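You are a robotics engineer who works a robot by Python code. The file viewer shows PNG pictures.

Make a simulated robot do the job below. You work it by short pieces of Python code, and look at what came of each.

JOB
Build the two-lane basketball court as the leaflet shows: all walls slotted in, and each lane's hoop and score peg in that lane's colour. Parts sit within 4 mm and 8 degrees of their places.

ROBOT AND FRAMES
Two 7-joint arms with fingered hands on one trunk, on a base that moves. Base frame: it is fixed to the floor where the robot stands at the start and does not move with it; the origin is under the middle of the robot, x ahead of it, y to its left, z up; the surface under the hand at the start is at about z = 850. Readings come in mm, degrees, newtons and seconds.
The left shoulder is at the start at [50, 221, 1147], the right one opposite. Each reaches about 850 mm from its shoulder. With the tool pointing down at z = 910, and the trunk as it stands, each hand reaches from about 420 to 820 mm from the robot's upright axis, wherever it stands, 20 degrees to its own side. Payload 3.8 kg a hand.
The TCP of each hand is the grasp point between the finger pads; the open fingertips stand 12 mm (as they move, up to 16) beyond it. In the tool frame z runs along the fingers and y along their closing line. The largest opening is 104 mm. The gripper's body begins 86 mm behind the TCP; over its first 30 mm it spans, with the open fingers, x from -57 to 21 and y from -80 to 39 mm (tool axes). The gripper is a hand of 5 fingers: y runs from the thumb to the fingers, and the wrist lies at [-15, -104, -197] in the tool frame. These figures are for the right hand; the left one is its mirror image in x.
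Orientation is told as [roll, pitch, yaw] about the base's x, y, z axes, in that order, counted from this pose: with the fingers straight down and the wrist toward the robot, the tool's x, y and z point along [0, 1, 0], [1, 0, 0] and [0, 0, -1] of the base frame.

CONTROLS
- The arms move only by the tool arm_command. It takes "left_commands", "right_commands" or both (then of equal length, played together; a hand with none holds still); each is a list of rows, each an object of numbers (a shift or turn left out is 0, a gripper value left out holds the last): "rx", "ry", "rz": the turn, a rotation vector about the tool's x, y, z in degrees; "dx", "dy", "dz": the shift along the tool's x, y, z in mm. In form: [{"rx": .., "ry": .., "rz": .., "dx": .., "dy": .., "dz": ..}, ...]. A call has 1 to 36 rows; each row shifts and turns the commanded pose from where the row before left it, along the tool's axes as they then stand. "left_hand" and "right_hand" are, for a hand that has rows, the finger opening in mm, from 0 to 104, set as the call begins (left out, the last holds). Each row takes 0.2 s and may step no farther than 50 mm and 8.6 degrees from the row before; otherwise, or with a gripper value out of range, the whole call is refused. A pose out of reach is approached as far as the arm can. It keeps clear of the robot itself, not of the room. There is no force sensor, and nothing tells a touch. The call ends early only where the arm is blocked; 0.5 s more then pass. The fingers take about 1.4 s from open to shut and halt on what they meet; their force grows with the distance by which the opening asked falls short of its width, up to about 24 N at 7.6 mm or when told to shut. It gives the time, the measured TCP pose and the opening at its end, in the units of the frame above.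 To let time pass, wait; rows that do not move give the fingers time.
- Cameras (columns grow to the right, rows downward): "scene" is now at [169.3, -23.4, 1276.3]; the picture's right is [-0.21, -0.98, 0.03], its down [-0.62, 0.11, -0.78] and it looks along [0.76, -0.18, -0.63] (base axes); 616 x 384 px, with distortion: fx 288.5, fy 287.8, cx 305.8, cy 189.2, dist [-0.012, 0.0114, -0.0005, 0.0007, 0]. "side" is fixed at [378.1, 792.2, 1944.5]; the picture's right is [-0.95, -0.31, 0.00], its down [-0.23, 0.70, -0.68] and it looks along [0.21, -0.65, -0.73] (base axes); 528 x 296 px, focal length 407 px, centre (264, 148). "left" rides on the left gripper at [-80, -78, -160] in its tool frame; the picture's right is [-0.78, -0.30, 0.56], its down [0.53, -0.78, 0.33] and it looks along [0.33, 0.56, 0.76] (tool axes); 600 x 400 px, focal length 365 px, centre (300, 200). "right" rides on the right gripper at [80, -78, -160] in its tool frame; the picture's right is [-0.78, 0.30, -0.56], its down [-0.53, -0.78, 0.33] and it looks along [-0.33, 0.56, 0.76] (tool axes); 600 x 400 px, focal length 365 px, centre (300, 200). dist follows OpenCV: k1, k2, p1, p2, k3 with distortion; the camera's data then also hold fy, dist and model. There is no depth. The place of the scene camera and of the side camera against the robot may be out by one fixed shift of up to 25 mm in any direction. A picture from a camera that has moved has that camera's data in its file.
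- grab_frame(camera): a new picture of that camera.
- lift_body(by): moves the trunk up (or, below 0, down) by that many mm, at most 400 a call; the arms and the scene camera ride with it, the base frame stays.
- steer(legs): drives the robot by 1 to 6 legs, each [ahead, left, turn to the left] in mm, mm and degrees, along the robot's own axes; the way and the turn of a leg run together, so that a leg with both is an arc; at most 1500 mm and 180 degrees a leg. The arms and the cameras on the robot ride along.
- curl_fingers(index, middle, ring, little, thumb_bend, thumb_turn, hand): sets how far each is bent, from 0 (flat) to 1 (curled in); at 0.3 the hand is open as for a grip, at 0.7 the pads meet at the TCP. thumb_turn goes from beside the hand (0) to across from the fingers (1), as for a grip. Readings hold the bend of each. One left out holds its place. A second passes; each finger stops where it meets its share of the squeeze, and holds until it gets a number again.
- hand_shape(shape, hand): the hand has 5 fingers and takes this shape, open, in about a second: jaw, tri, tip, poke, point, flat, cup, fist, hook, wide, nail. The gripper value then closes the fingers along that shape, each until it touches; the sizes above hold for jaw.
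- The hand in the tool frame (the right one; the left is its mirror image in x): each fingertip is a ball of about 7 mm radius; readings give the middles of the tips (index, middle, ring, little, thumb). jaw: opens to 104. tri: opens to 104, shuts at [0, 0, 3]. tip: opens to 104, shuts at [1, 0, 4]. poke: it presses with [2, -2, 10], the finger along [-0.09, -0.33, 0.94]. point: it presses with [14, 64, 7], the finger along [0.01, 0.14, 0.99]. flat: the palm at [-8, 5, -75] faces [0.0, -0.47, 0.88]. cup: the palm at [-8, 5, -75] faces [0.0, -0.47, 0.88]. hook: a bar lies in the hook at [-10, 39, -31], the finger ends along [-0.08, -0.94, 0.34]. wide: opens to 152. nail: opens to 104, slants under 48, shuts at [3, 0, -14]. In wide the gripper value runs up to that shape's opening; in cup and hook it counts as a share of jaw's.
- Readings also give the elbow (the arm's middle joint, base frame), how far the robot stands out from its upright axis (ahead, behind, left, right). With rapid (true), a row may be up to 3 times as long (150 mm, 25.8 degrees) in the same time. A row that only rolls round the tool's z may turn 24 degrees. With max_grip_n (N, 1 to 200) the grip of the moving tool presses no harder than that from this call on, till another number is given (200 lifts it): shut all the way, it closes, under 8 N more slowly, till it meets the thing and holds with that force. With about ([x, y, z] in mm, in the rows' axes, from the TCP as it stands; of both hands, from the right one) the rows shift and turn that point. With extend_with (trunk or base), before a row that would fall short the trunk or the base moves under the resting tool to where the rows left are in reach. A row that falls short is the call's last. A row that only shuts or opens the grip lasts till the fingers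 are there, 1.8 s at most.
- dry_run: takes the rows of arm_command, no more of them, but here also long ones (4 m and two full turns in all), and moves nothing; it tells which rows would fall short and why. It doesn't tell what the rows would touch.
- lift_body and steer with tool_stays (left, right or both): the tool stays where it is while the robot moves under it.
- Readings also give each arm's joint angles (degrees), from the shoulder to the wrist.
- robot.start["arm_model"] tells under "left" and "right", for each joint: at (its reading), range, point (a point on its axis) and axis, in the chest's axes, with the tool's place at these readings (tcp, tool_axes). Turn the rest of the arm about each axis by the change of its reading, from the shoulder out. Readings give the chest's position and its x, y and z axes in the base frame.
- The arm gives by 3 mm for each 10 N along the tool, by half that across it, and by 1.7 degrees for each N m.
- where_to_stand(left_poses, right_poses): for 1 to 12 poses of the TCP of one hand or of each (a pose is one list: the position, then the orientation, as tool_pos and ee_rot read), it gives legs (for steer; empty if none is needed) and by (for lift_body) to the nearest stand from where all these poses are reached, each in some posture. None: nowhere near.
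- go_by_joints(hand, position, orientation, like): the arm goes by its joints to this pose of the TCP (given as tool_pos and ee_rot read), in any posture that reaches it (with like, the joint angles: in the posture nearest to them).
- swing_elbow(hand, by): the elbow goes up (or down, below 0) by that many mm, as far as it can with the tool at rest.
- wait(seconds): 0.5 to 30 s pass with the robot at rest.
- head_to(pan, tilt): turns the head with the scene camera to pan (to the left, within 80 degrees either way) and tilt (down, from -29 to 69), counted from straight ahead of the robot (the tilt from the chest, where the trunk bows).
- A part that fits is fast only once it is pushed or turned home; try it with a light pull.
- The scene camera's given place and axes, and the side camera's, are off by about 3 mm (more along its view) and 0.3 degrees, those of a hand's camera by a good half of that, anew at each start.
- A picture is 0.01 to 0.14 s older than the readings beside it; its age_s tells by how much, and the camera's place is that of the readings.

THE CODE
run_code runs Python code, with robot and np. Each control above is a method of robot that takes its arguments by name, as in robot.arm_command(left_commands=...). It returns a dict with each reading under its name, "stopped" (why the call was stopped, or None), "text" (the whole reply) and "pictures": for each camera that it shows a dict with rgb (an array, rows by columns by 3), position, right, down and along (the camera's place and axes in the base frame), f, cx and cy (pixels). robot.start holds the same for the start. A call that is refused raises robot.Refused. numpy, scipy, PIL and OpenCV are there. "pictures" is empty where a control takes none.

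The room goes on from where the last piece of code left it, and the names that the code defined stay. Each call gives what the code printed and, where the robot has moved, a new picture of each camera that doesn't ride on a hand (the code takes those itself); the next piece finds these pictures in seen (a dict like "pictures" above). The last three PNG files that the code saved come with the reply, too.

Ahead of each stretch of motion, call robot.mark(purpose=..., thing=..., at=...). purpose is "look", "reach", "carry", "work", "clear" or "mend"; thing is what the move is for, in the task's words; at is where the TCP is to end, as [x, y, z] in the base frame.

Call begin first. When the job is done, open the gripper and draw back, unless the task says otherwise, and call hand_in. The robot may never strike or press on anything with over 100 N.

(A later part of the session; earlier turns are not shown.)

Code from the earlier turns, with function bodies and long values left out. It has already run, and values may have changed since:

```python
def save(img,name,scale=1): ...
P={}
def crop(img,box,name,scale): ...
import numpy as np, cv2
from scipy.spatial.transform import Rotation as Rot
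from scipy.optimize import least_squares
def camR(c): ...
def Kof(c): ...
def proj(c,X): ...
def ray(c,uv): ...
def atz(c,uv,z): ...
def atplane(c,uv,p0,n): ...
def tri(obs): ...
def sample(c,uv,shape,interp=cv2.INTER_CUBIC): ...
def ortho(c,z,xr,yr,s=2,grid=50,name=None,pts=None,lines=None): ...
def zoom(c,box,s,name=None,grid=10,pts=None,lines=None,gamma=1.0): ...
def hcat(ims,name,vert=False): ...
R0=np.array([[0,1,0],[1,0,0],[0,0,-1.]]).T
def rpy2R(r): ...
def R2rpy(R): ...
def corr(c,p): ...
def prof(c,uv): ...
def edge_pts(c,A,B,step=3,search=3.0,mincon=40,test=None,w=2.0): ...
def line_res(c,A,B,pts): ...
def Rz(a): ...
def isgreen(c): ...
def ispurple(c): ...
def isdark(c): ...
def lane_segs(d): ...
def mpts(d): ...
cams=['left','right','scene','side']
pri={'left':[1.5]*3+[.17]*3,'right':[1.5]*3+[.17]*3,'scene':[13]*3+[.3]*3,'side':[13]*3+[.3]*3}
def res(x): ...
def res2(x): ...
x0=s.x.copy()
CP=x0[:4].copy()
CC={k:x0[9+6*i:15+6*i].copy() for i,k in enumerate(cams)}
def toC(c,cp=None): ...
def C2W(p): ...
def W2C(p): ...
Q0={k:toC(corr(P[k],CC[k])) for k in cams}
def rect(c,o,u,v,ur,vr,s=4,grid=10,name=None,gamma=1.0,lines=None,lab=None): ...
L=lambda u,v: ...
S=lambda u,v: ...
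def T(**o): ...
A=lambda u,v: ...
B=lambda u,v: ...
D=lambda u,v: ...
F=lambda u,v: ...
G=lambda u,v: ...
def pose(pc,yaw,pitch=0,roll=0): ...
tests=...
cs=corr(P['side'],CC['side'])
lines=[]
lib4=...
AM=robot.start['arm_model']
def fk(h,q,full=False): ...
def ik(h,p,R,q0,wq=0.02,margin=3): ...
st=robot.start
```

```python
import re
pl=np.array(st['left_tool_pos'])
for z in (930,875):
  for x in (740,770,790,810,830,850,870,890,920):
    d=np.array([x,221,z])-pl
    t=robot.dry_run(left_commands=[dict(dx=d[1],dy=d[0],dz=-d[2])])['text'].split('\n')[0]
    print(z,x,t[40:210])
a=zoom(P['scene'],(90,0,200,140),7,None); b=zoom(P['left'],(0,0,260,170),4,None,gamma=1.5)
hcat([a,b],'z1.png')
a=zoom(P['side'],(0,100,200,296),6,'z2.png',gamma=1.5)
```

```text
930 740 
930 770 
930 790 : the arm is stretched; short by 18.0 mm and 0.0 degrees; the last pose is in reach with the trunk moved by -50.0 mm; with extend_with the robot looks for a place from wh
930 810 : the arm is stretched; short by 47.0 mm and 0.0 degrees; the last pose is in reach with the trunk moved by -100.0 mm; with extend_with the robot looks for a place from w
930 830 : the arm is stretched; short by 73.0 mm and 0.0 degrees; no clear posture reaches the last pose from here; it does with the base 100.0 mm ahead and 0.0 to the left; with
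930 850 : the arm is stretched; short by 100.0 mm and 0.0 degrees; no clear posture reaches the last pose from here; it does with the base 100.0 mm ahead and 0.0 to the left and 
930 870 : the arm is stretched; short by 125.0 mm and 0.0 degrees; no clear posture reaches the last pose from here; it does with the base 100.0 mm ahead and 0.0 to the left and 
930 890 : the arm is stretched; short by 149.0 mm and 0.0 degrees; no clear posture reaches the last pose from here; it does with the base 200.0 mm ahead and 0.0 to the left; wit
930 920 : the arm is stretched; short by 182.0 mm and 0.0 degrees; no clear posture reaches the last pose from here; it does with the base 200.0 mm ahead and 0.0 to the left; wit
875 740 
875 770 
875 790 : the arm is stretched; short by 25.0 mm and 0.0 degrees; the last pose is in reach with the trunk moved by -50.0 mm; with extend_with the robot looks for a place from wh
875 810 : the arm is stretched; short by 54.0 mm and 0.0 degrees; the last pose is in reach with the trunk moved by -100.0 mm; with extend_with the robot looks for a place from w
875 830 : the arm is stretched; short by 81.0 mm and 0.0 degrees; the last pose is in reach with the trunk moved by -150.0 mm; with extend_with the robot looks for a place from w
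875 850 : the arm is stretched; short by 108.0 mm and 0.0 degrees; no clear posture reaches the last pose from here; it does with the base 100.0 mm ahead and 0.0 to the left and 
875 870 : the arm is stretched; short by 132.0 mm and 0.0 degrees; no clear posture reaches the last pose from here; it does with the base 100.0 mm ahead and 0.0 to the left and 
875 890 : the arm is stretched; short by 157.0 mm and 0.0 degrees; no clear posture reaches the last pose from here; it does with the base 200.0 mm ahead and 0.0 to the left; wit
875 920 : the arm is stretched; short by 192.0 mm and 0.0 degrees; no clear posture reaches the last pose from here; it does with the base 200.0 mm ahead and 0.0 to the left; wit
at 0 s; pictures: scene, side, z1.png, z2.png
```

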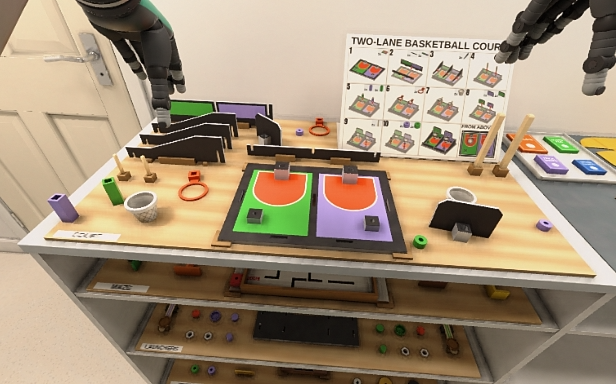

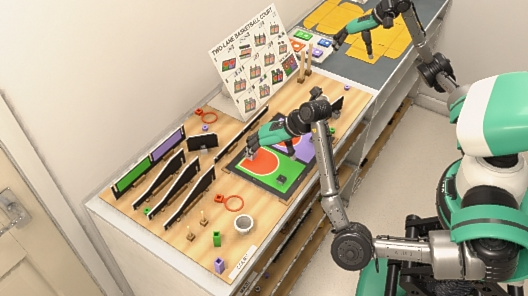

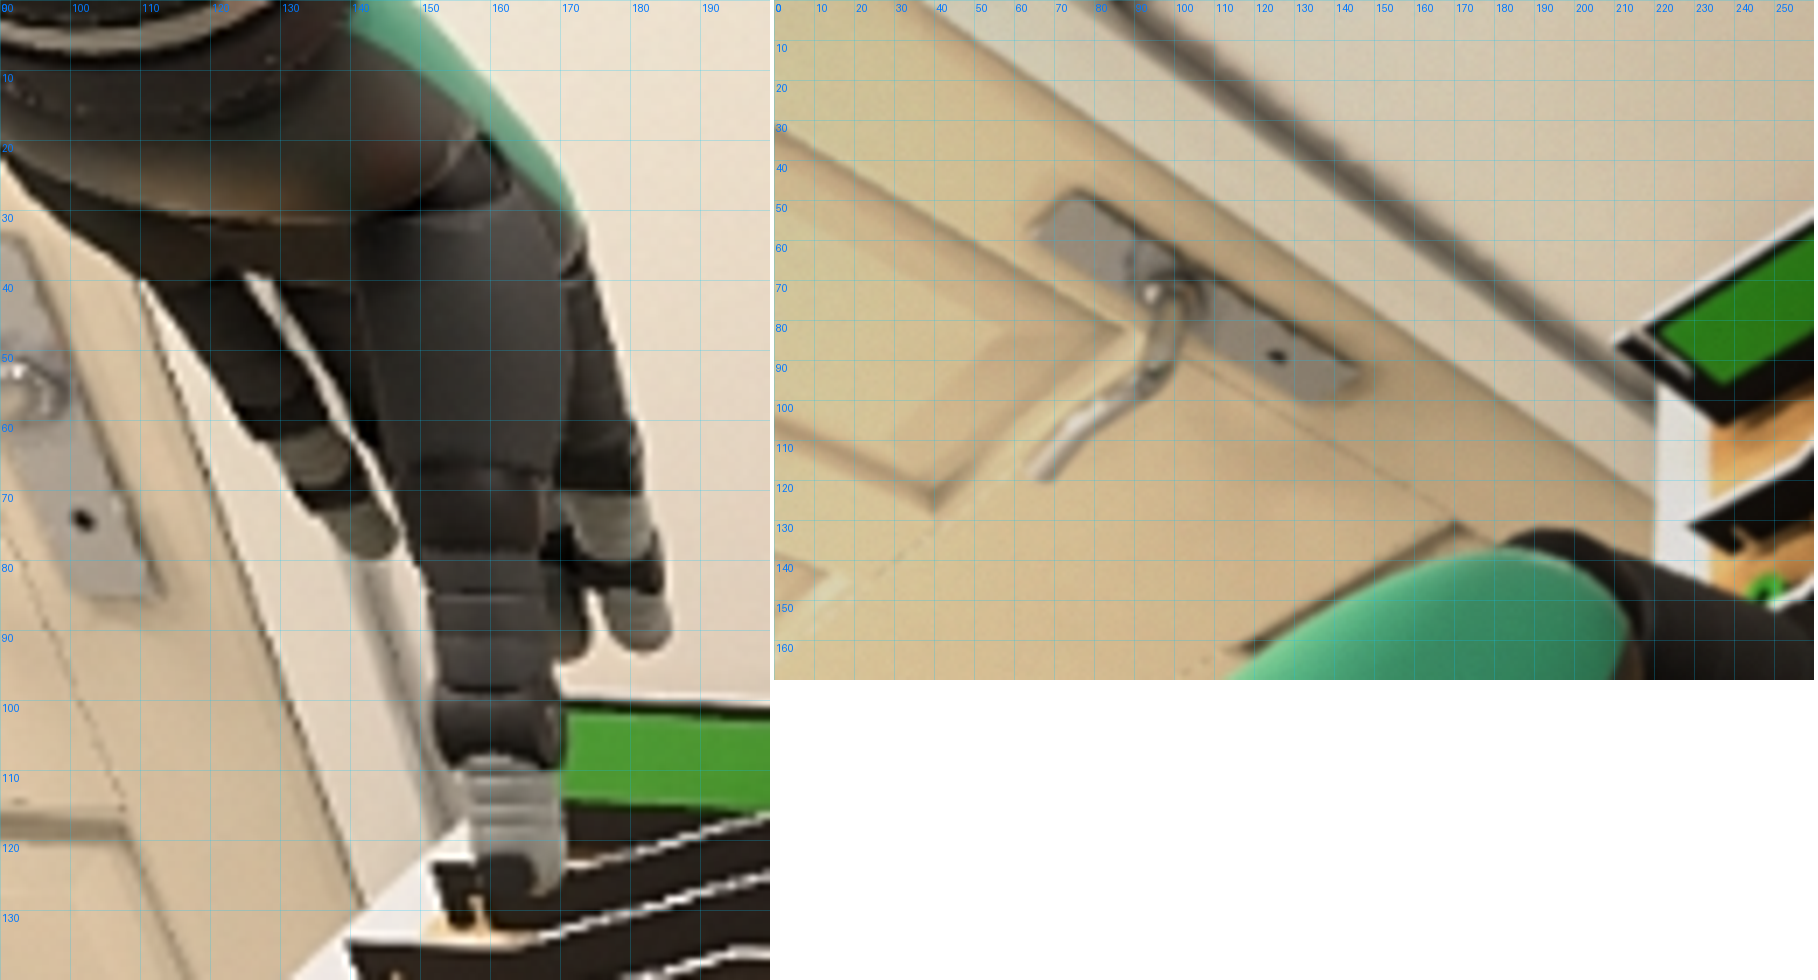

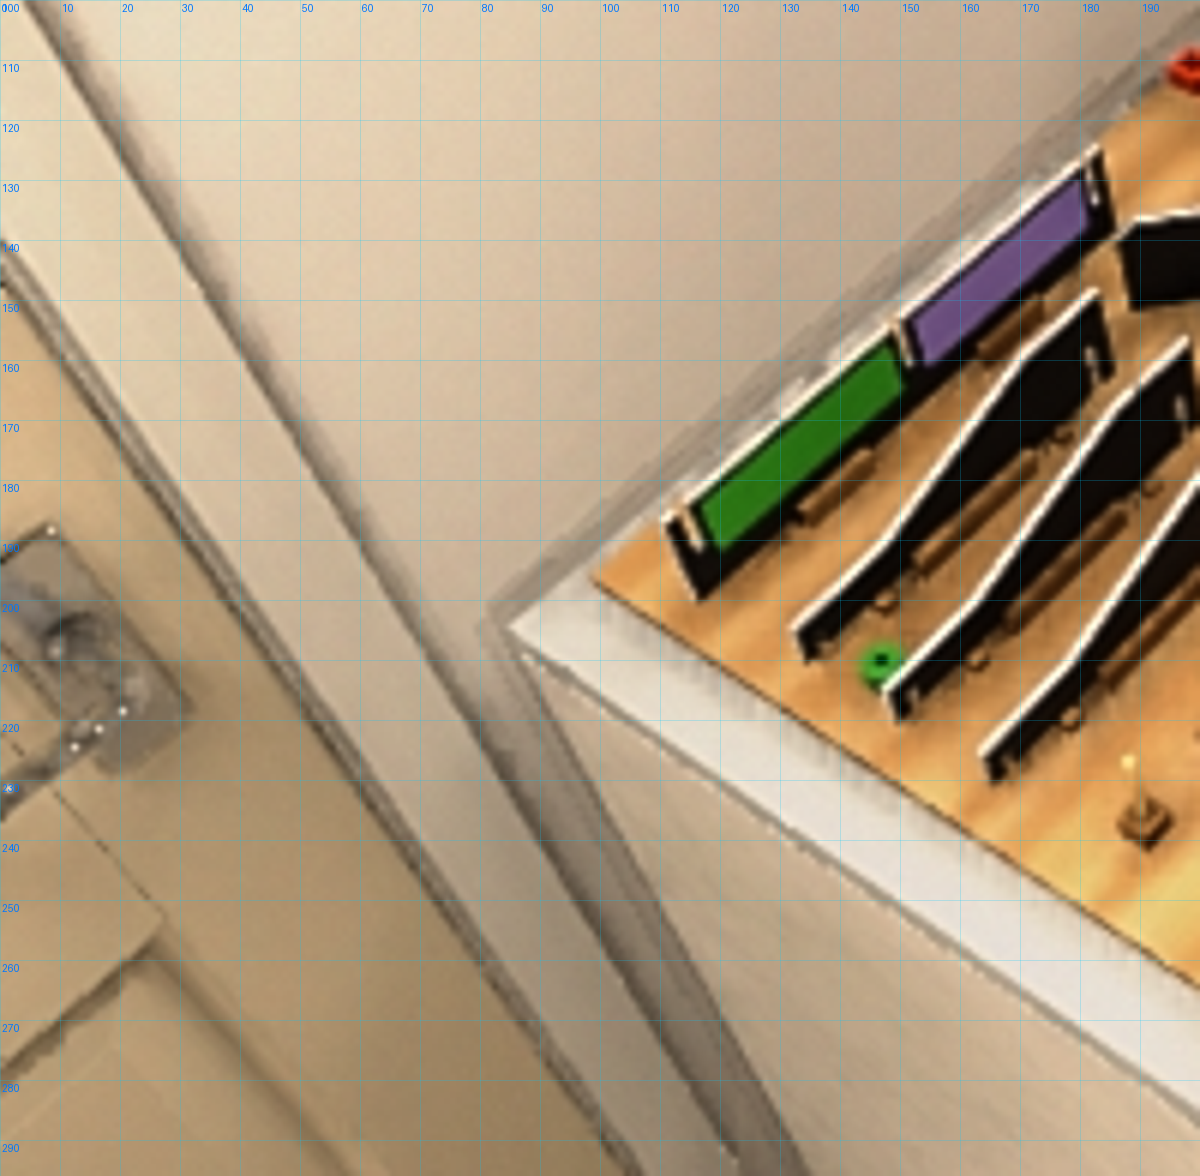

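```python
print('keyhole',T(scene=(101.9,74.3),left=(125.5,89)),'cab corner',atz(Q0['side'],(84,204.5),-14))
lib5=r'''
from scipy.spatial.transform import Slerp
def ori(yaw=0,lean=0,pitch=0):
    """tool axes in the court frame: yaw about z; lean about tool y; pitch about tool x"""
    return Rz(yaw)@R0@Rot.from_euler('y',lean,degrees=True).as_matrix()@Rot.from_euler('x',pitch,degrees=True).as_matrix()
def dense(wps,blend=30,n=60):
    """wps: list of (p,R[,blend]); returns dense positions and rotations with rounded corners"""
    Pw=[np.array(w[0],float) for w in wps]; Rw=Rot.from_matrix(np.array([w[1] for w in wps]))
    sl=Slerp(np.arange(len(wps)),Rw); out=[]; 
    def lin(t):
        i=min(int(t),len(Pw)-2); return Pw[i]+(t-i)*(Pw[i+1]-Pw[i])
    t0=0.
    for i in range(1,len(Pw)):
        if i<len(Pw)-1:
            b=wps[i][2] if len(wps[i])>2 else blend
            la=np.linalg.norm(Pw[i]-Pw[i-1]); lb=np.linalg.norm(Pw[i+1]-Pw[i])
            fa=min(b/max(la,1e-6),i-t0,.95 if i==1 else .5 if la<2*b else 1); fb=min(b/max(lb,1e-6),.95 if i==len(Pw)-2 else .5)
        else: fa=fb=0
        for t in np.linspace(t0,i-fa,n,endpoint=False): out.append((lin(t),t))
        if fa>0:
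            a,c=lin(i-fa),lin(i+fb)
            for u in np.linspace(0,1,n//2,endpoint=False):
                out.append(((1-u)**2*a+2*u*(1-u)*Pw[i]+u*u*c,(1-u)**2*(i-fa)+2*u*(1-u)*i+u*u*(i+fb)))
        t0=i+fb
    out.append((Pw[-1],len(Pw)-1.))
    return np.array([o[0] for o in out]),sl(np.clip([o[1] for o in out],0,len(Pw)-1))
def plan(wps,v=42,w=7.5,v0=0.3,v1=0.2,acc=0.3,blend=30):
    """poses, one a row, eased at both ends; v0,v1 = share of the full step at the start and the end"""
    Pd,Rd=dense(wps,blend)
    ds=np.maximum(np.linalg.norm(np.diff(Pd,axis=0),axis=1)/v,np.degrees((Rd[:-1].inv()*Rd[1:]).magnitude())/w)
    S=np.r_[0,np.cumsum(ds+1e-9)]; L=S[-1]; n=1
    while True:
        k=np.arange(n); st=np.minimum(np.minimum(v0+acc*k,v1+acc*(n-1-k)),1)
        if st.sum()>=L-1e-6: break
        n+=1
    s=np.cumsum(st*L/st.sum()); s[-1]=L
    Pp=np.stack([np.interp(s,S,Pd[:,i]) for i in range(3)],1)
    Rp=Slerp(S,Rd)(np.clip(s,0,L)).as_matrix()
    return list(zip(Pp,Rp))
def rows_of(p,R,poses):
    rows=[]
    for q,S in poses:
        d=R.T@(q-p); r=np.degrees(Rot.from_matrix(R.T@S).as_rotvec())
        rows.append(dict(dx=float(d[0]),dy=float(d[1]),dz=float(d[2]),rx=float(r[0]),ry=float(r[1]),rz=float(r[2])))
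        p,R=q,S
    return rows
def chest_in_C(stand,dz=0):
    """rough chest pose for a stand (X,Y,heading) in the court frame"""
    a=np.radians(8.1-dz*0.05); Rc=np.array([[np.cos(a),0,np.sin(a)],[0,1,0],[-np.sin(a),0,np.cos(a)]])
    Rb=Rz(stand[2]); return np.array([stand[0],stand[1],-CP[2]])+Rb@np.array([10.8-0.38*dz,0,1152+dz]),Rb@Rc
def ikC(h,p,R,chest,q0=None):
    pc,Rc=chest
    if q0 is None: q0=[30,30,-20,90,30,-60,20]
    q,e=ik(h,Rc.T@(np.array(p,float)-pc),Rc.T@R,q0)
    pts=fk(h,q,True)[2]
    return q,e,pts@Rc.T+pc
'''
open('lib5.py','w').write(lib5); exec(lib5)
def test(stand,L,dz=0):
    ch=chest_in_C(stand,dz); print('stand',stand,dz)
    for n,h,p,R in L:
        q,e,pts=ikC(h,p,R,ch); print('  %-10s %s err %5.1f'%(n,h[0],e),q.round(0),'elbow',pts[3].round(0),'d %.0f'%np.linalg.norm(pts[5]-pts[1]))
fw=[('fw pick','right',(165,29,20),ori()),('fw place','right',(-107,19,20),ori())]
bw=[('bw pick','right',(332,323,58),ori()),('bw lift','right',(332,323,145),ori()),('bw place','right',(107,19,58),ori())]
sw=[('s1','right',(124,330,45),ori()),('s3','right',(257,330,45),ori())]+[('sp%d'%y,'right',(17,y,45),ori(90)) for y in(154,0,-154)]
test((-590,85,15.5),fw)
test((-462,330,15.5),fw+bw+sw)
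test((-490,260,35),fw+bw+sw)
```

```text
keyhole (array([440.5, 700. ,  95.7]), np.float64(0.3)) cab corner [415.73 538.07 -14.  ]
stand (-590, 85, 15.5) 0
  fw pick    r err   0.0 [ 63.  18. -26.  62.  16. -76.  28.] elbow [-226. -126.  136.] d 562
  fw place   r err   0.0 [  27.   40.  -26.  133.   18. -103.   55.] elbow [-340. -259.   66.] d 302
stand (-462, 330, 15.5) 0
  fw pick    r err   0.0 [ 17.  60.   2. 102.  46. -73.  26.] elbow [-238.  -99.  137.] d 435
  fw place   r err  50.7 [-35.  26.  57. 141.  58. -83.   6.] elbow [-469.  -56.   82.] d 265
  bw pick    r err   0.0 [ 80.   8. -29.  35.  14. -69.  27.] elbow [-74. 183. 211.] d 609
  bw lift    r err   0.0 [ 89.   7. -29.  32.  17. -75.  24.] elbow [-68. 188. 259.] d 612
  bw place   r err   0.0 [ -4.  63.  24. 116.  52. -78.  28.] elbow [-282. -125.  152.] d 380
  s1         r err   0.0 [  47.   25.  -33.  107.   16. -100.   48.] elbow [-141.   75.   84.] d 419
  s3         r err   0.0 [ 63.  17. -32.  70.  16. -83.  37.] elbow [-98. 129. 136.] d 541
  sp154      r err   0.0 [ 15.  71.  -2. 112. 103. -79. -53.] elbow [-242. -124.  184.] d 397
  sp0        r err   0.0 [-15.  70.  34.  98. 109. -92. -74.] elbow [-291. -142.  189.] d 454
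  sp-154     r err   0.0 [ -17.   77.   36.   67.  111. -103.  -99.] elbow [-277. -147.  222.] d 550
stand (-490, 260, 35) 0
  fw pick    r err   0.0 [-16.  51.  41. 112.  42. -78.  28.] elbow [-224. -117.  116.] d 399
  fw place   r err  79.7 [ -19.    2.   75.  141.   52. -101.   -8.] elbow [-401.    5.   14.] d 265
  bw pick    r err   0.0 [ 70.  27. -20.  51.  13. -77.  32.] elbow [-50. 150. 176.] d 586
  bw lift    r err   0.0 [ 80.  27. -22.  49.  14. -84.  29.] elbow [-39. 158. 220.] d 589
  bw place   r err   0.0 [-22.  45.  53. 125.  45. -87.  26.] elbow [-262. -121.  104.] d 342
  s1         r err   0.0 [  39.   38.  -21.  111.   17. -103.   55.] elbow [-105.   52.   88.] d 401
  s3         r err   0.0 [ 54.  30. -18.  78.  13. -88.  39.] elbow [-76. 112. 119.] d 519
  sp154      r err   0.0 [-23.  56.  43. 120.  95. -85. -46.] elbow [-223. -132.  141.] d 361
  sp0        r err   0.0 [-35.  48.  65. 108. 101. -99. -68.] elbow [-278. -148.  141.] d 414
  sp-154     r err   0.0 [ -42.   52.   77.   81.  101. -109.  -91.] elbow [-275. -162.  172.] d 511
at 0 s; pictures: none, as the robot has not moved
```

```python
lib6=r'''
LOG=[]; RD=dict(robot.start); CMD={}
def upd(r):
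    for k,v in r.items():
        if k not in('pictures','text'): RD[k]=v
    return r
def meas(h):
    """measured TCP pose in the court frame"""
    return W2C(RD[h+'_tool_pos']),Rz(CP[3]).T@rpy2R(RD[h+'_ee_rot'])
def measW(h): return np.array(RD[h+'_tool_pos'],float),rpy2R(RD[h+'_ee_rot'])
def cmdC(h): return W2C(CMD[h][0]),Rz(CP[3]).T@CMD[h][1]
def rv(R): return np.degrees(Rot.from_matrix(R).as_rotvec())
def show(h,tag=''):
    p,R=meas(h); q,S=cmdC(h)
    print('%s %s at'%(tag,h[0]),p.round(1),'rpy',R2rpy(R).round(1),'| meas-cmd',(p-q).round(1),rv(R@S.T).round(2),'w',RD[h+'_gripper_width'],'t',RD['time_s'],RD['stopped'] or '')
def snap(cam,tag=''):
    r=robot.grab_frame(camera=cam); upd(r); c=dict(r['pictures'][cam]); c['cam']=cam; c['tag']=tag; c['rd']=dict(RD); c['id']=len(LOG); LOG.append(c)
    return view(c)
def view(c):
    if isinstance(c,int): c=LOG[c]
    return toC(corr(c,CC[c['cam']]))
def mark(purpose,thing,pc): robot.mark(purpose=purpose,thing=thing,at=[float(v) for v in np.round(C2W(pc),1)])
def rows_for(h,wps,**kw):
    p,R=cmdC(h); poses=plan([(p,R)]+list(wps),**kw); return rows_of(p,R,poses),poses
def dry(h,wps,**kw):
    rows,poses=rows_for(h,wps,**kw); t=robot.dry_run(**{h+'_commands':rows[:36]})['text'].split('\n')[0]; print(len(rows),'rows:',t[:330]); return poses
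def go(h,wps,hand=None,grip=None,tag='',quiet=False,**kw):
    rows,poses=rows_for(h,wps,**kw)
    assert len(rows)<=36,len(rows)
    a={h+'_commands':rows}
    if hand is not None: a[h+'_hand']=float(hand)
    if grip is not None: a['max_grip_n']=grip
    r=upd(robot.arm_command(**a))
    CMD[h]=(C2W(poses[-1][0]),Rz(CP[3])@poses[-1][1])
    if r['stopped']: print('STOPPED',r['text'][:600])
    if not quiet: show(h,tag)
    return r
def grip(h,w,n=None,tag='grip'):
    a={h+'_commands':[dict(dx=0.)],h+'_hand':float(w)}
    if n is not None: a['max_grip_n']=n
    r=upd(robot.arm_command(**a)); show(h,tag); print('   tips',RD[h+'_fingertips'],RD[h+'_bend']); return r
def rebase():
    for h in('left','right'): CMD[h]=measW(h)
def stand():
    x,y,a=RD['robot x, y, heading']; p=W2C([x,y,0]); return np.array([p[0],p[1],a-CP[3]])
def chest():
    return W2C(RD['chest position']),Rz(CP[3]).T@np.array(RD['chest axes']).T
def drive(X,Y,hd=None,**kw):
    s=stand(); d=Rz(s[2]).T@np.array([X-s[0],Y-s[1],0])
    legs=[[float(d[0]),float(d[1]),0.]]
    r=upd(robot.steer(legs=legs,**kw)); print(r['stopped'],stand().round(1)); rebase(); return r
'''
open('lib6.py','w').write(lib6); exec(lib6)
for k in cams:
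    c=dict(P[k]); c['cam']=k; c['tag']='start'; c['rd']=dict(robot.start); c['id']=len(LOG); LOG.append(c)
rebase()
mark('reach','front wall',(165,29,20))
r=drive(-590,85); print(r['text'])
V={k:snap(k,'S1') for k in cams}
def court_lines():
    Ls=[[a,b] for a,b,t in lane_segs(x0[4:7])]
    return Ls
ims=[zoom(V[k],(0,0,600,384),1.5,None,0,lines=court_lines()) for k in('left','right')]
hcat(ims,'z1.png')
```

```text
None [-588.2   86.8   15.4]
time_s: 2.0
left_tool_pos: [668.2, 145.0, 1110.6]
left_ee_rot: [0.1, 0.0, 0.0]
left_gripper_width: 103.7
left_shape: jaw
left_bend: [0.3, 0.3, 0.3, 0.3, 0.3, 0.97]
left_fingertips: [[-5.8, 57.8, 3.2], [11.1, 59.2, 4.3], [27.7, 60.3, -0.6], [43.2, 56.5, -18.8], [0.1, -58.8, 3.1]]
left_joint angles: [80.0, 10.5, -35.9, 87.9, 29.1, -110.2, 37.3]
left_elbow: [406.2, 342.0, 1080.1]
right_tool_pos: [535.6, -296.1, 1178.0]
right_ee_rot: [0.1, 0.0, 0.1]
right_gripper_width: 103.6
right_shape: jaw
right_bend: [0.3, 0.3, 0.3, 0.3, 0.3, 0.97]
right_fingertips: [[5.9, 57.8, 2.9], [-11.6, 59.0, 3.5], [-28.4, 58.5, 0.0], [-42.8, 56.6, -19.0], [0.1, -58.9, 1.7]]
right_joint angles: [69.2, 62.7, -9.8, 106.8, 69.5, -112.0, 20.9]
right_elbow: [261.3, -396.9, 1107.7]
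trunk travel left (down, up): [-225.0, 231.0]
robot x, y, heading: [78.5, 83.2, -0.1]
stands out: [669.0, 380.0, 352.0, 554.0]
chest position: [86.1, 82.5, 1152.5]
chest axes: [[0.9901, 0.0004, -0.1405], [-0.0003, 1.0, 0.0006], [0.1405, -0.0006, 0.9901]]
head pan, tilt: [-12.0, 31.0]
at 2 s; pictures: scene, side, z1.png
```

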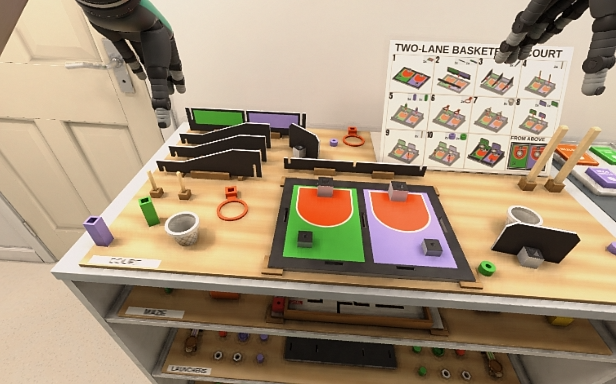

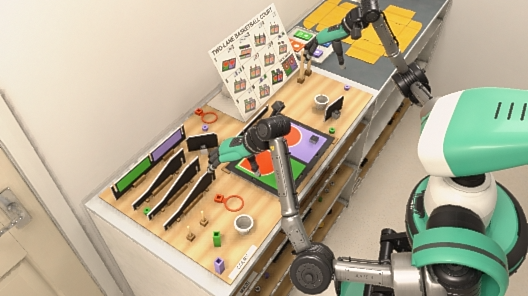

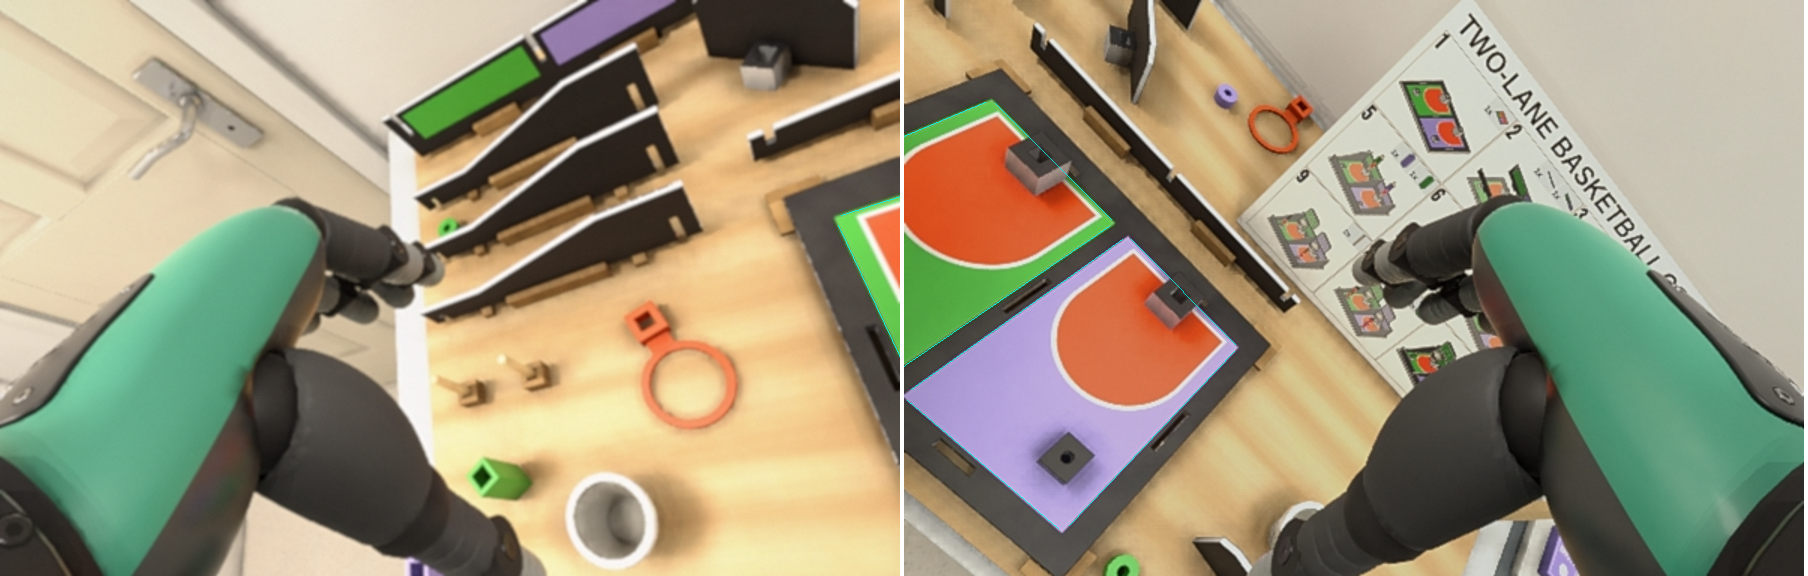

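```python
for c in LOG:
    if c['cam'] in('left','right'):
        h=c['cam']; p=np.array(c['rd'][h+'_tool_pos']); R=rpy2R(c['rd'][h+'_ee_rot'])
        print(h,(R.T@(c['position']-p)).round(2),rv(R.T@camR(c).T).round(2))
lib7=r'''
def court_edges(c,search=2.0,cp=None):
    v=toC(corr(c,CC[c['cam']]),cp)
    return [edge_pts(v,a,b,test=t,search=search) for a,b,t in lane_segs(LD)]
def BA(ids,fixdims=None,sp=0.35,sr=0.05,verbose=True):
    global CP,LD
    cs=[LOG[i] for i in ids]
    for c in cs:
        if 'E' not in c: c['E']=court_edges(c)
    cs=[c for c in cs if sum(len(e) for e in c['E'])>15]
    n=len(cs)
    def res(x):
        r=[]; S=lane_segs(x[4:7])
        for i,k in enumerate(cams): r+=list(x[7+6*i:13+6*i]/pri[k]); r.append(x[31+i]/.2)
        if fixdims is not None: r+=list((x[4:7]-fixdims)/.05)
        for j,c in enumerate(cs):
            i=cams.index(c['cam']); e6=x[35+6*j:41+6*j]
            r+=list(e6/(np.array([sp]*3+[sr]*3)*(0.01 if c['cam']=='side' else 1)))
            v=toC(corr(c,x[7+6*i:13+6*i]+e6),x[:4])
            for (a,b,t),e in zip(S,c['E']):
                if len(e): r+=list((line_res(v,a,b,e[::2])-x[31+i])/.25)
        return np.array(r)
    xi=np.r_[CP,LD,np.concatenate([CC[k] for k in cams]),np.zeros(4+6*n)]
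    s=least_squares(res,xi,loss='soft_l1',x_scale='jac',max_nfev=25)
    sd=np.sqrt(np.diag(np.linalg.inv(s.jac.T@s.jac)))
    if verbose:
        print('CP',s.x[:4],'+-',sd[:4],'LD',s.x[4:7],'+-',sd[4:7],'cost',s.cost,len(s.fun)); print(s.x[7:31].reshape(4,6),s.x[31:35])
        for j,c in enumerate(cs): print(c['id'],c['cam'],c['tag'],s.x[35+6*j:41+6*j],sum(len(e) for e in c['E']))
    return s
def takeBA(s):
    global CP,LD
    CP=s.x[:4].copy(); LD=s.x[4:7].copy()
    for i,k in enumerate(cams): CC[k]=s.x[7+6*i:13+6*i].copy()
'''
open('lib7.py','w').write(lib7); exec(lib7)
LD=x0[4:7].copy()
s=BA(range(len(LOG)))
cs=corr(LOG[7],CC['side'])
zoom(cs,(320,200,440,296),10,'z1.png',gamma=.7)
```

```text
left [ -80.3  -77.4 -160.7] [ -38.59  -38.4  -143.58]
right [  80.32  -78.24 -160.02] [-38.83  38.6  143.55]
left [ -81.22  -77.   -159.54] [ -38.55  -38.5  -143.71]
right [  80.22  -78.36 -159.56] [-38.75  38.48 143.67]
CP [ 621.89 -158.16  869.41  -15.54] +- [1.58 1.37 2.07 0.1 ] LD [100.37   7.79 148.54] +- [0.38 0.15 0.54] cost 47.743566701722024 621
[[-0.35  1.31 -0.72  0.01  0.12  0.04]
 [ 0.43 -0.42  0.99  0.08  0.01 -0.01]
 [ 9.3  -2.63 11.66  0.03 -0.05  0.11]
 [-1.62 -1.92  8.05 -0.02  0.14 -0.05]] [0.04 0.09 0.01 0.19]
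0 left start [-0.11 -0.11  0.    0.01 -0.01 -0.03] 137
1 right start [ 0.02  0.04 -0.18 -0.   -0.    0.04] 205
2 scene start [ 0.08  0.04 -0.07  0.01  0.01 -0.  ] 131
3 side start [ 0. -0. -0.  0.  0. -0.] 55
4 left S1 [ 0.09  0.18 -0.04 -0.01  0.02  0.03] 48
5 right S1 [-0.   -0.06  0.26  0.01  0.   -0.04] 278
6 scene S1 [-0.07 -0.04  0.08 -0.01 -0.01  0.  ] 152
7 side S1 [-0.  0.  0. -0. -0.  0.] 53
at 2 s; pictures: z1.png
```

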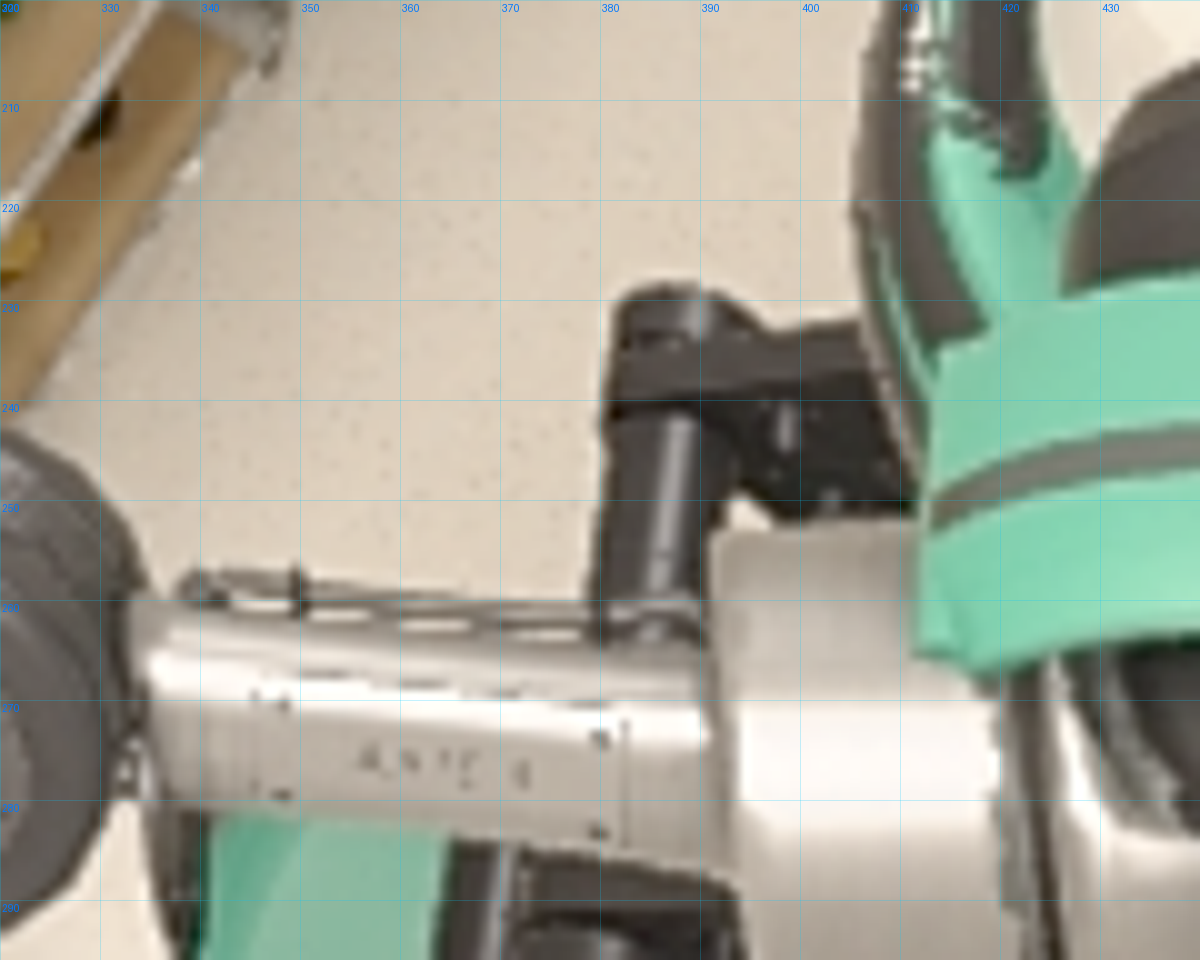

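```python
takeBA(s)
wp=[((140,22,135),ori()),((165,29,75),ori())]
dry('right',wp)
mark('reach','front wall',(165,29,20))
go('right',wp,hand=36)
print(RD['right_fingertips'],RD['right_bend'],RD['right_joint angles'])
vr=snap('right','fw hover'); vs=snap('scene','fw hover'); vl=snap('left','fw hover')
zoom(vr,(0,0,600,400),3,'z1.png',0,lines=court_lines(),gamma=.8)
```

```text
12 rows: every row is in reach
 r at [163.4  30.1  74.5] rpy [-0.2  0.1  0. ] | meas-cmd [-1.6  1.1 -0.5] [-0.2   0.1   0.04] w 37.0 t 4.8 
[[6.3, 25.1, 4.1], [-12.0, 25.2, 3.8], [-26.7, 25.5, 0.2], [-43.4, 28.0, -11.5], [0.5, -26.4, 2.8]] [0.56, 0.56, 0.56, 0.56, 0.56, 1.0] [74.3, 27.8, -45.1, 63.8, 33.0, -77.8, 36.3]
at 5 s; pictures: scene, side, z1.png
```

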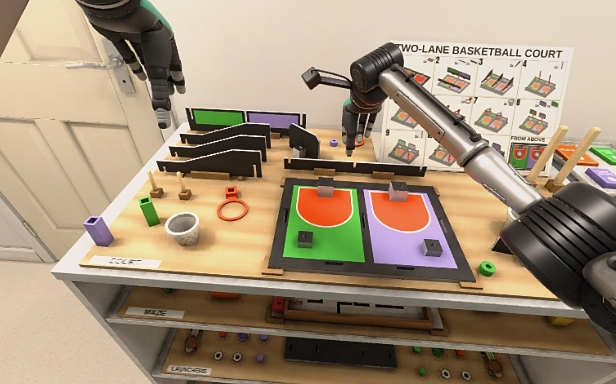

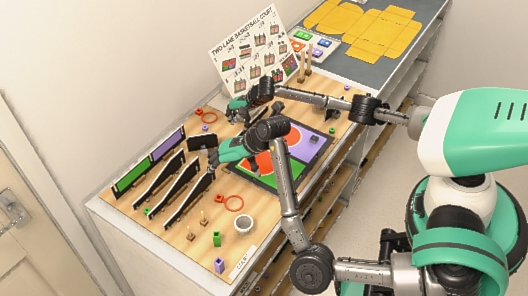

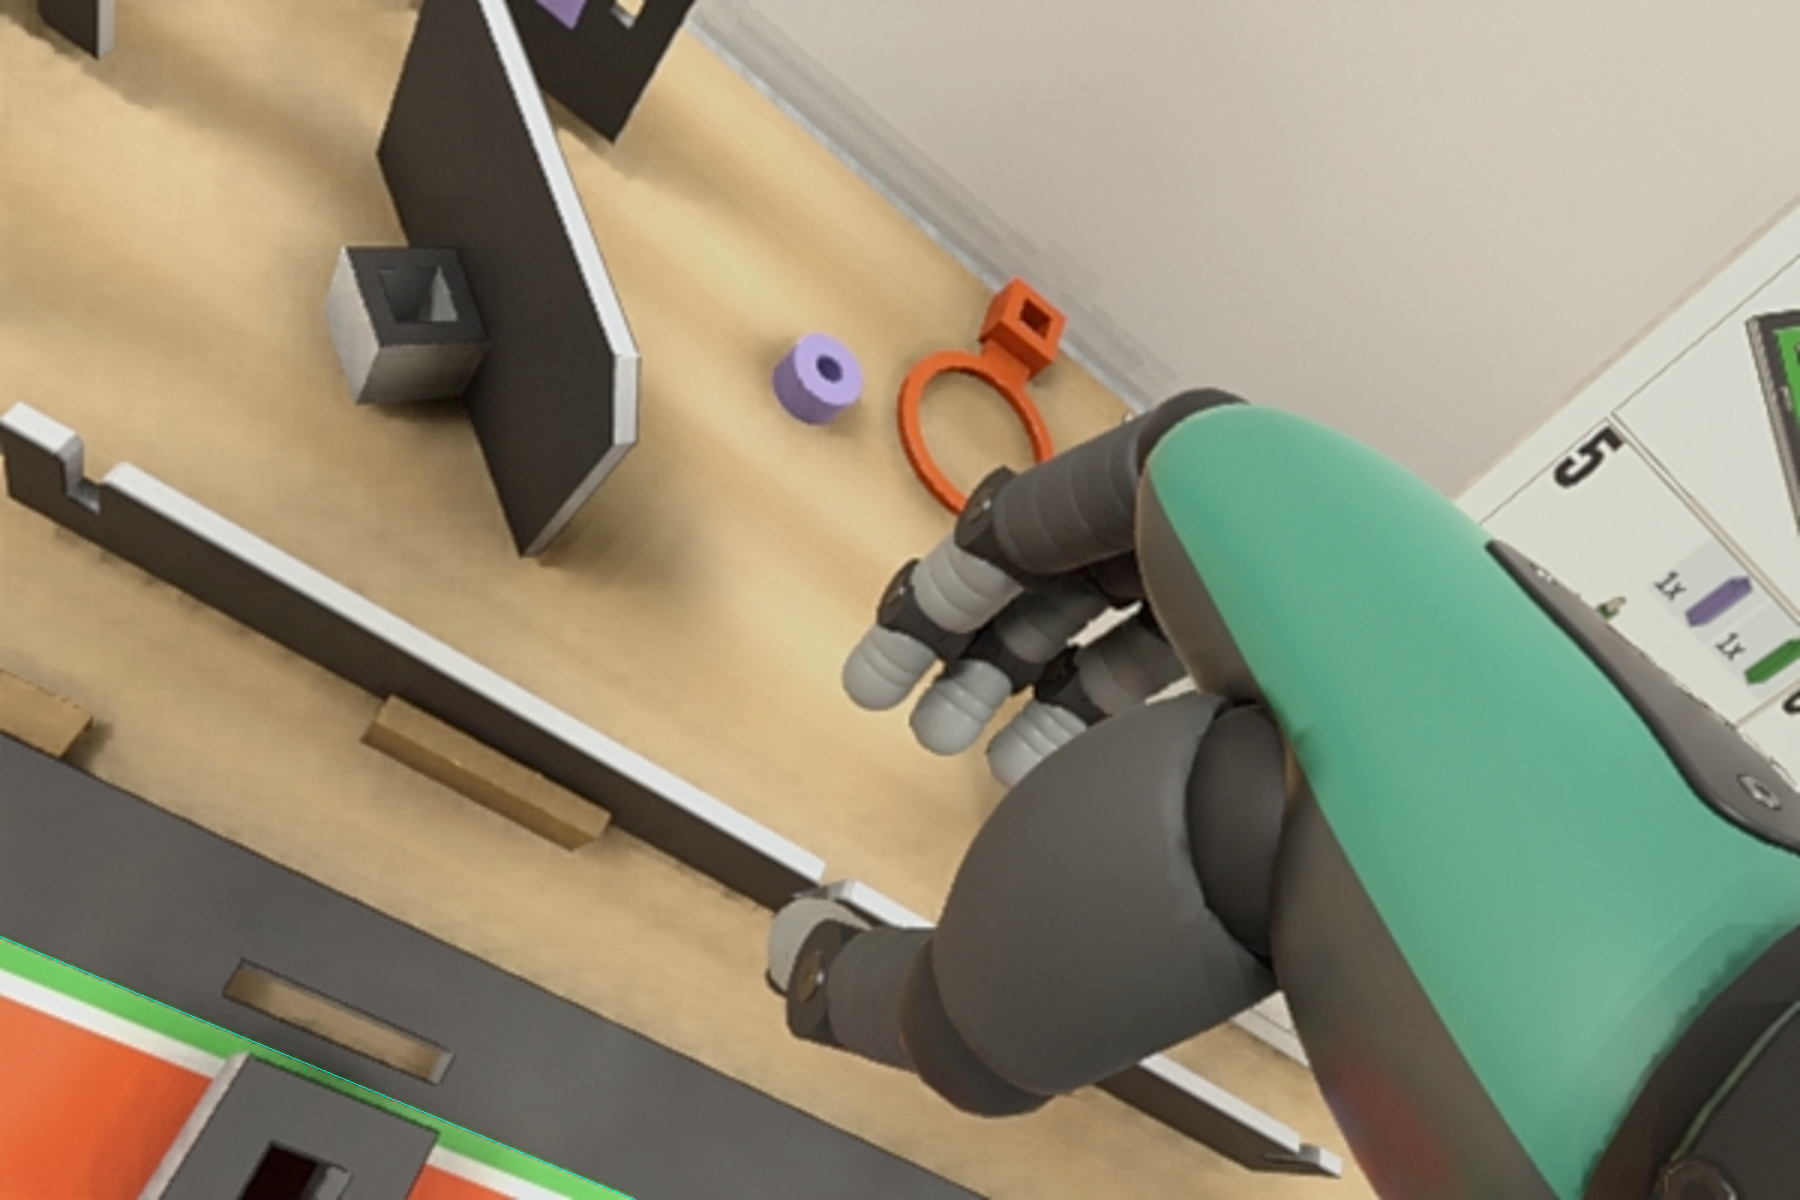

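```python
a=rect(vr,(0,0,30),(0,-1,0),(1,0,0),(-185,10),(150,180),9,5,lab='top z30')
b=rect(vr,(163,0,0),(0,-1,0),(0,0,1),(-185,10),(-12,36),9,5,gamma=.7,lab='face')
c_=rect(vr,(0,0,0),(0,-1,0),(1,0,0),(-125,-30),(92,130),14,5,gamma=.7,lab='slot')
d=rect(vr,(0,0,30),(0,-1,0),(1,0,0),(100,165),(150,180),9,5,lab='top z30')
hcat([a,b,c_,d],'z1.png',True)
```

```text
at 5 s; pictures: z1.png
```

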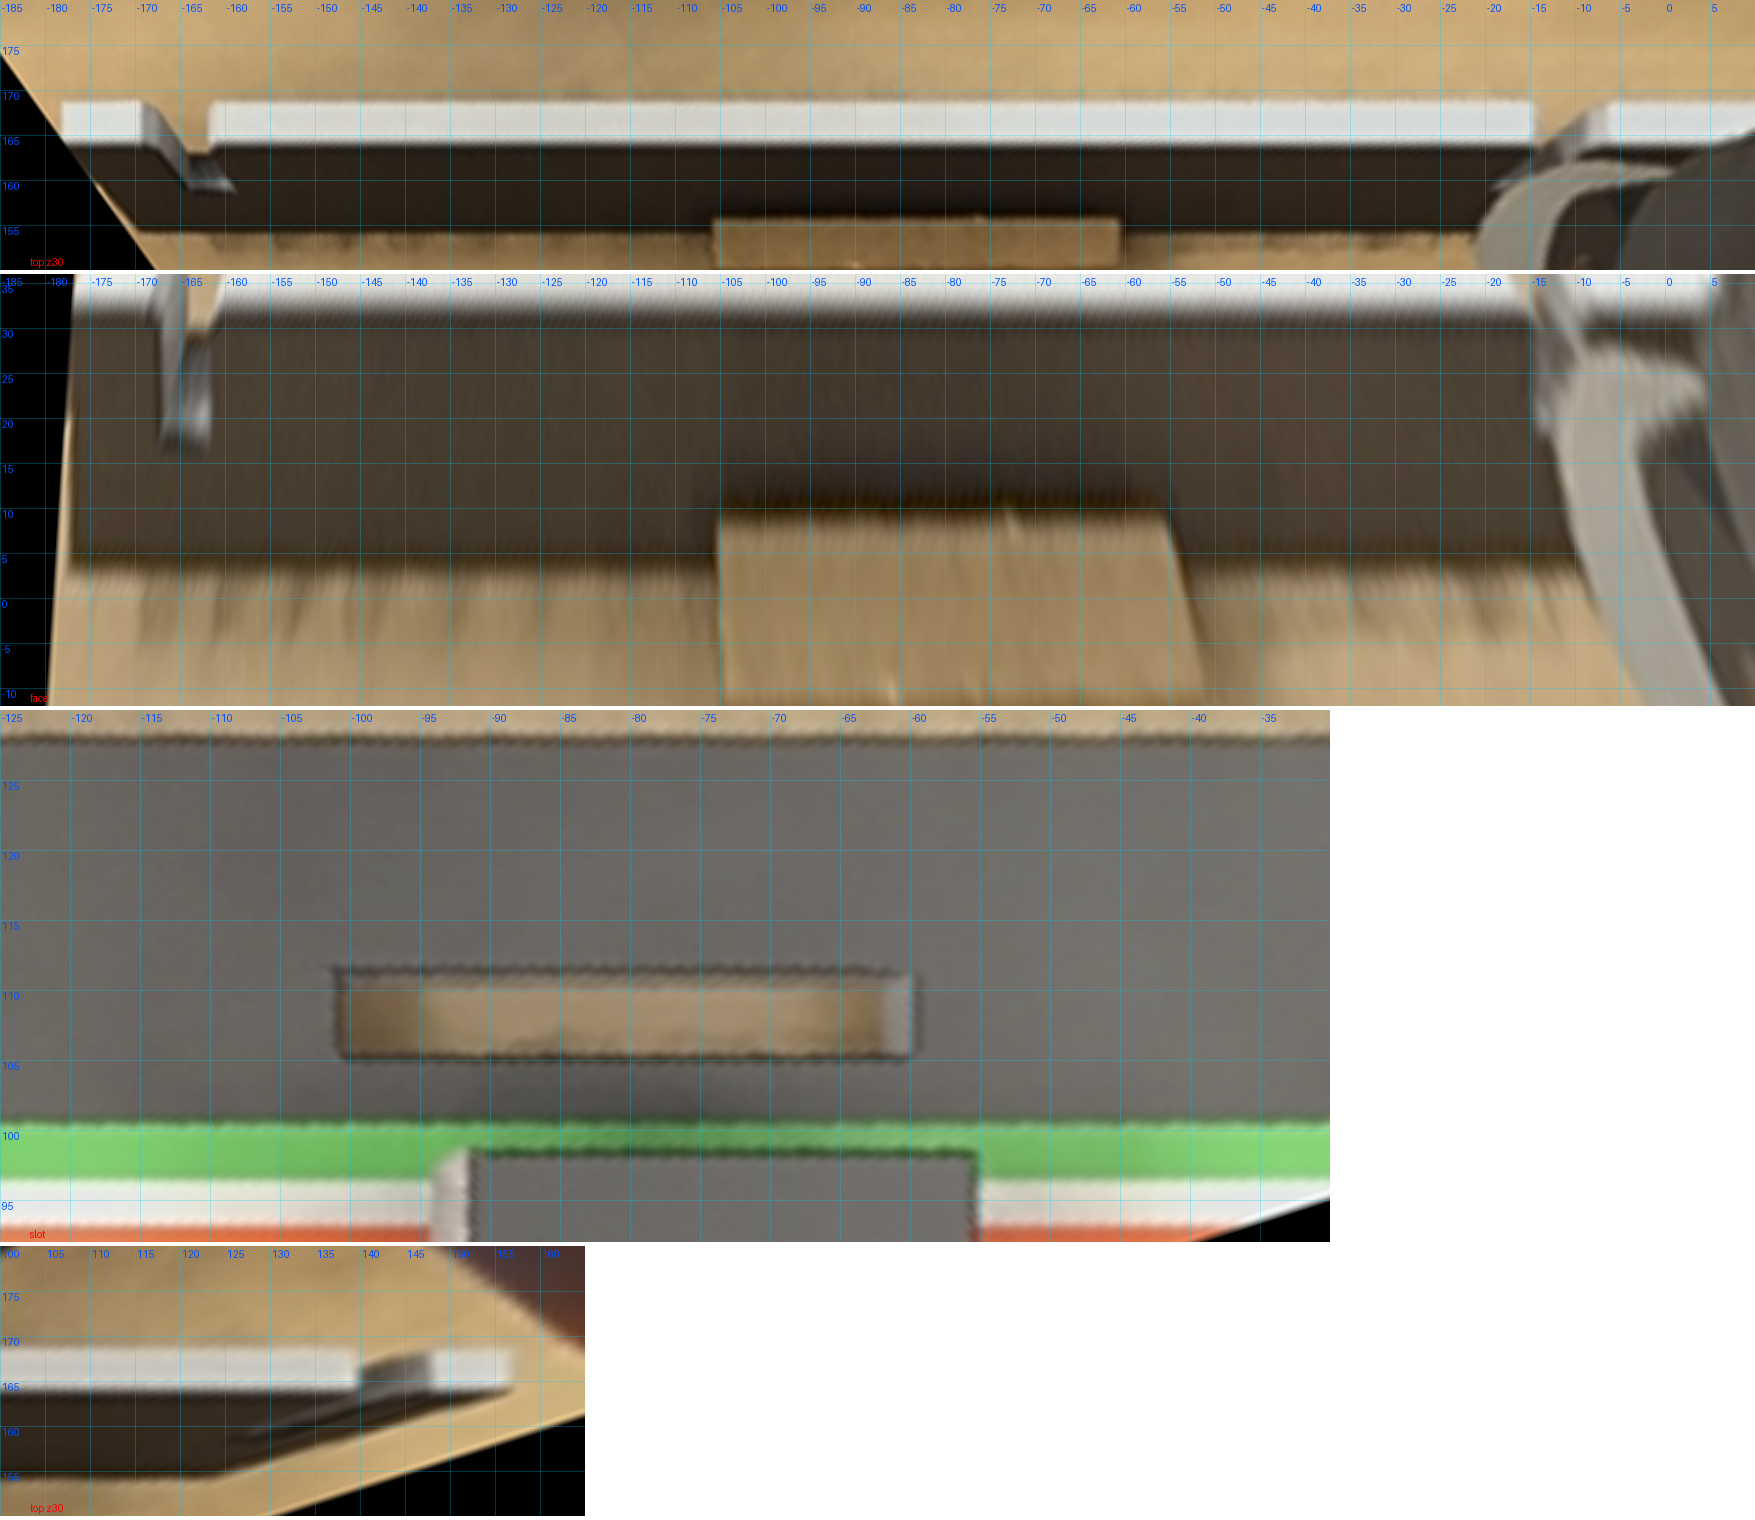

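```python
lib8=r'''
def mount(h):
    ps=[];Rs=[];seen_=set()
    for c in LOG:
        if c['cam']==h:
            key=tuple(c['rd'][h+'_tool_pos'])
            if key in seen_: continue
            seen_.add(key)
            p=np.array(c['rd'][h+'_tool_pos']); R=rpy2R(c['rd'][h+'_ee_rot'])
            ps.append(R.T@(c['position']-p)); Rs.append(R.T@camR(c).T)
    return np.mean(ps,0),Rot.from_matrix(Rs).mean().as_matrix()
MNT={}
def tcp_of(c):
    """TCP pose (court frame) that goes with a hand picture"""
    if isinstance(c,int): c=LOG[c]
    if 'rd' in c and 'id' in c: c=LOG[c['id']]
    o,Rm=MNT[c['cam']]; R=camR(c).T@Rm.T
    return W2C(c['position']-R@o),Rz(CP[3]).T@R
def cmd_axes(h):
    key=h+' fingertips at the last pose, as now bent (base frame)'
    f=lambda **k:np.array(robot.dry_run(**{h+'_commands':[k]})[key])
    ax=[(f(**{a:1900.})-f(**{a:-1900.})).mean(0)/3800 for a in('dx','dy','dz')]
    u,s_,vt=np.linalg.svd(np.array(ax).T); return u@vt,f(dx=0.)
ERR={h:(np.zeros(3),np.eye(3)) for h in('left','right')}
def sync(h,tag='',v=None):
    v=snap(h,tag) if v is None else v
    p,R=tcp_of(v); q,S=cmdC(h); ERR[h]=(p-q,R@S.T); return v
def tocmd(h,wps):
    e,Re=ERR[h]; return [(np.array(w[0],float)-e,Re.T@w[1])+tuple(w[2:]) for w in wps]
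def mv(h,wps,**kw): return go(h,tocmd(h,wps),**kw)
def where(h,tag=''):
    v=snap(h,tag); p,R=tcp_of(v); q,S=cmdC(h); e,Re=ERR[h]
    print(tag,'#%d'%v['id'],'tcp',p.round(2),'rpy',R2rpy(R).round(2),'| dev',(p-q-e).round(2),rv(R@(Re@S).T).round(2),'w',RD[h+'_gripper_width'])
    return v
'''
open('lib8.py','w').write(lib8); exec(lib8)
for h in('left','right'): MNT[h]=mount(h); print(MNT[h][0])
Rc_,tips=cmd_axes('right')
print('dry-run axes',R2rpy(Rz(CP[3]).T@Rc_),'tracked',R2rpy(cmdC('right')[1]),'camera',R2rpy(tcp_of(vr)[1]),tcp_of(vr)[0])
print(W2C((tips-np.array(RD['right_fingertips'])@Rc_.T).mean(0)),cmdC('right')[0])
```

```text
[ -81.04  -77.17 -160.15]
[  80.21  -77.84 -159.74]
Traceback (most recent call last):
  File "code20", line 39, in <module>
    Rc_,tips=cmd_axes('right')
             ~~~~~~~~^^^^^^^^^
Refused: 1900.0 is not a number from -1500 to 1500
at 5 s; pictures: none, as the robot has not moved
```

```python
lib8=lib8.replace('1900.','1500.').replace('3800','3000'); m_=dict(MNT); exec(lib8); MNT.update(m_); open('lib8.py','w').write(lib8)
Rc_,tips=cmd_axes('right')
print('dry-run axes',R2rpy(Rz(CP[3]).T@Rc_),'tracked',R2rpy(cmdC('right')[1]),'camera',R2rpy(tcp_of(vr)[1]),tcp_of(vr)[0])
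print(W2C((tips-np.array(RD['right_fingertips'])@Rc_.T).mean(0)),cmdC('right')[0])
```

```text
dry-run axes [-0.1   0.05 -0.  ] tracked [0. 0. 0.] camera [-0.13  0.17  0.06] [164.16  30.23  74.2 ]
[164.44  29.13  73.66] [165.  29.  75.]
at 5 s; pictures: scene, side
```

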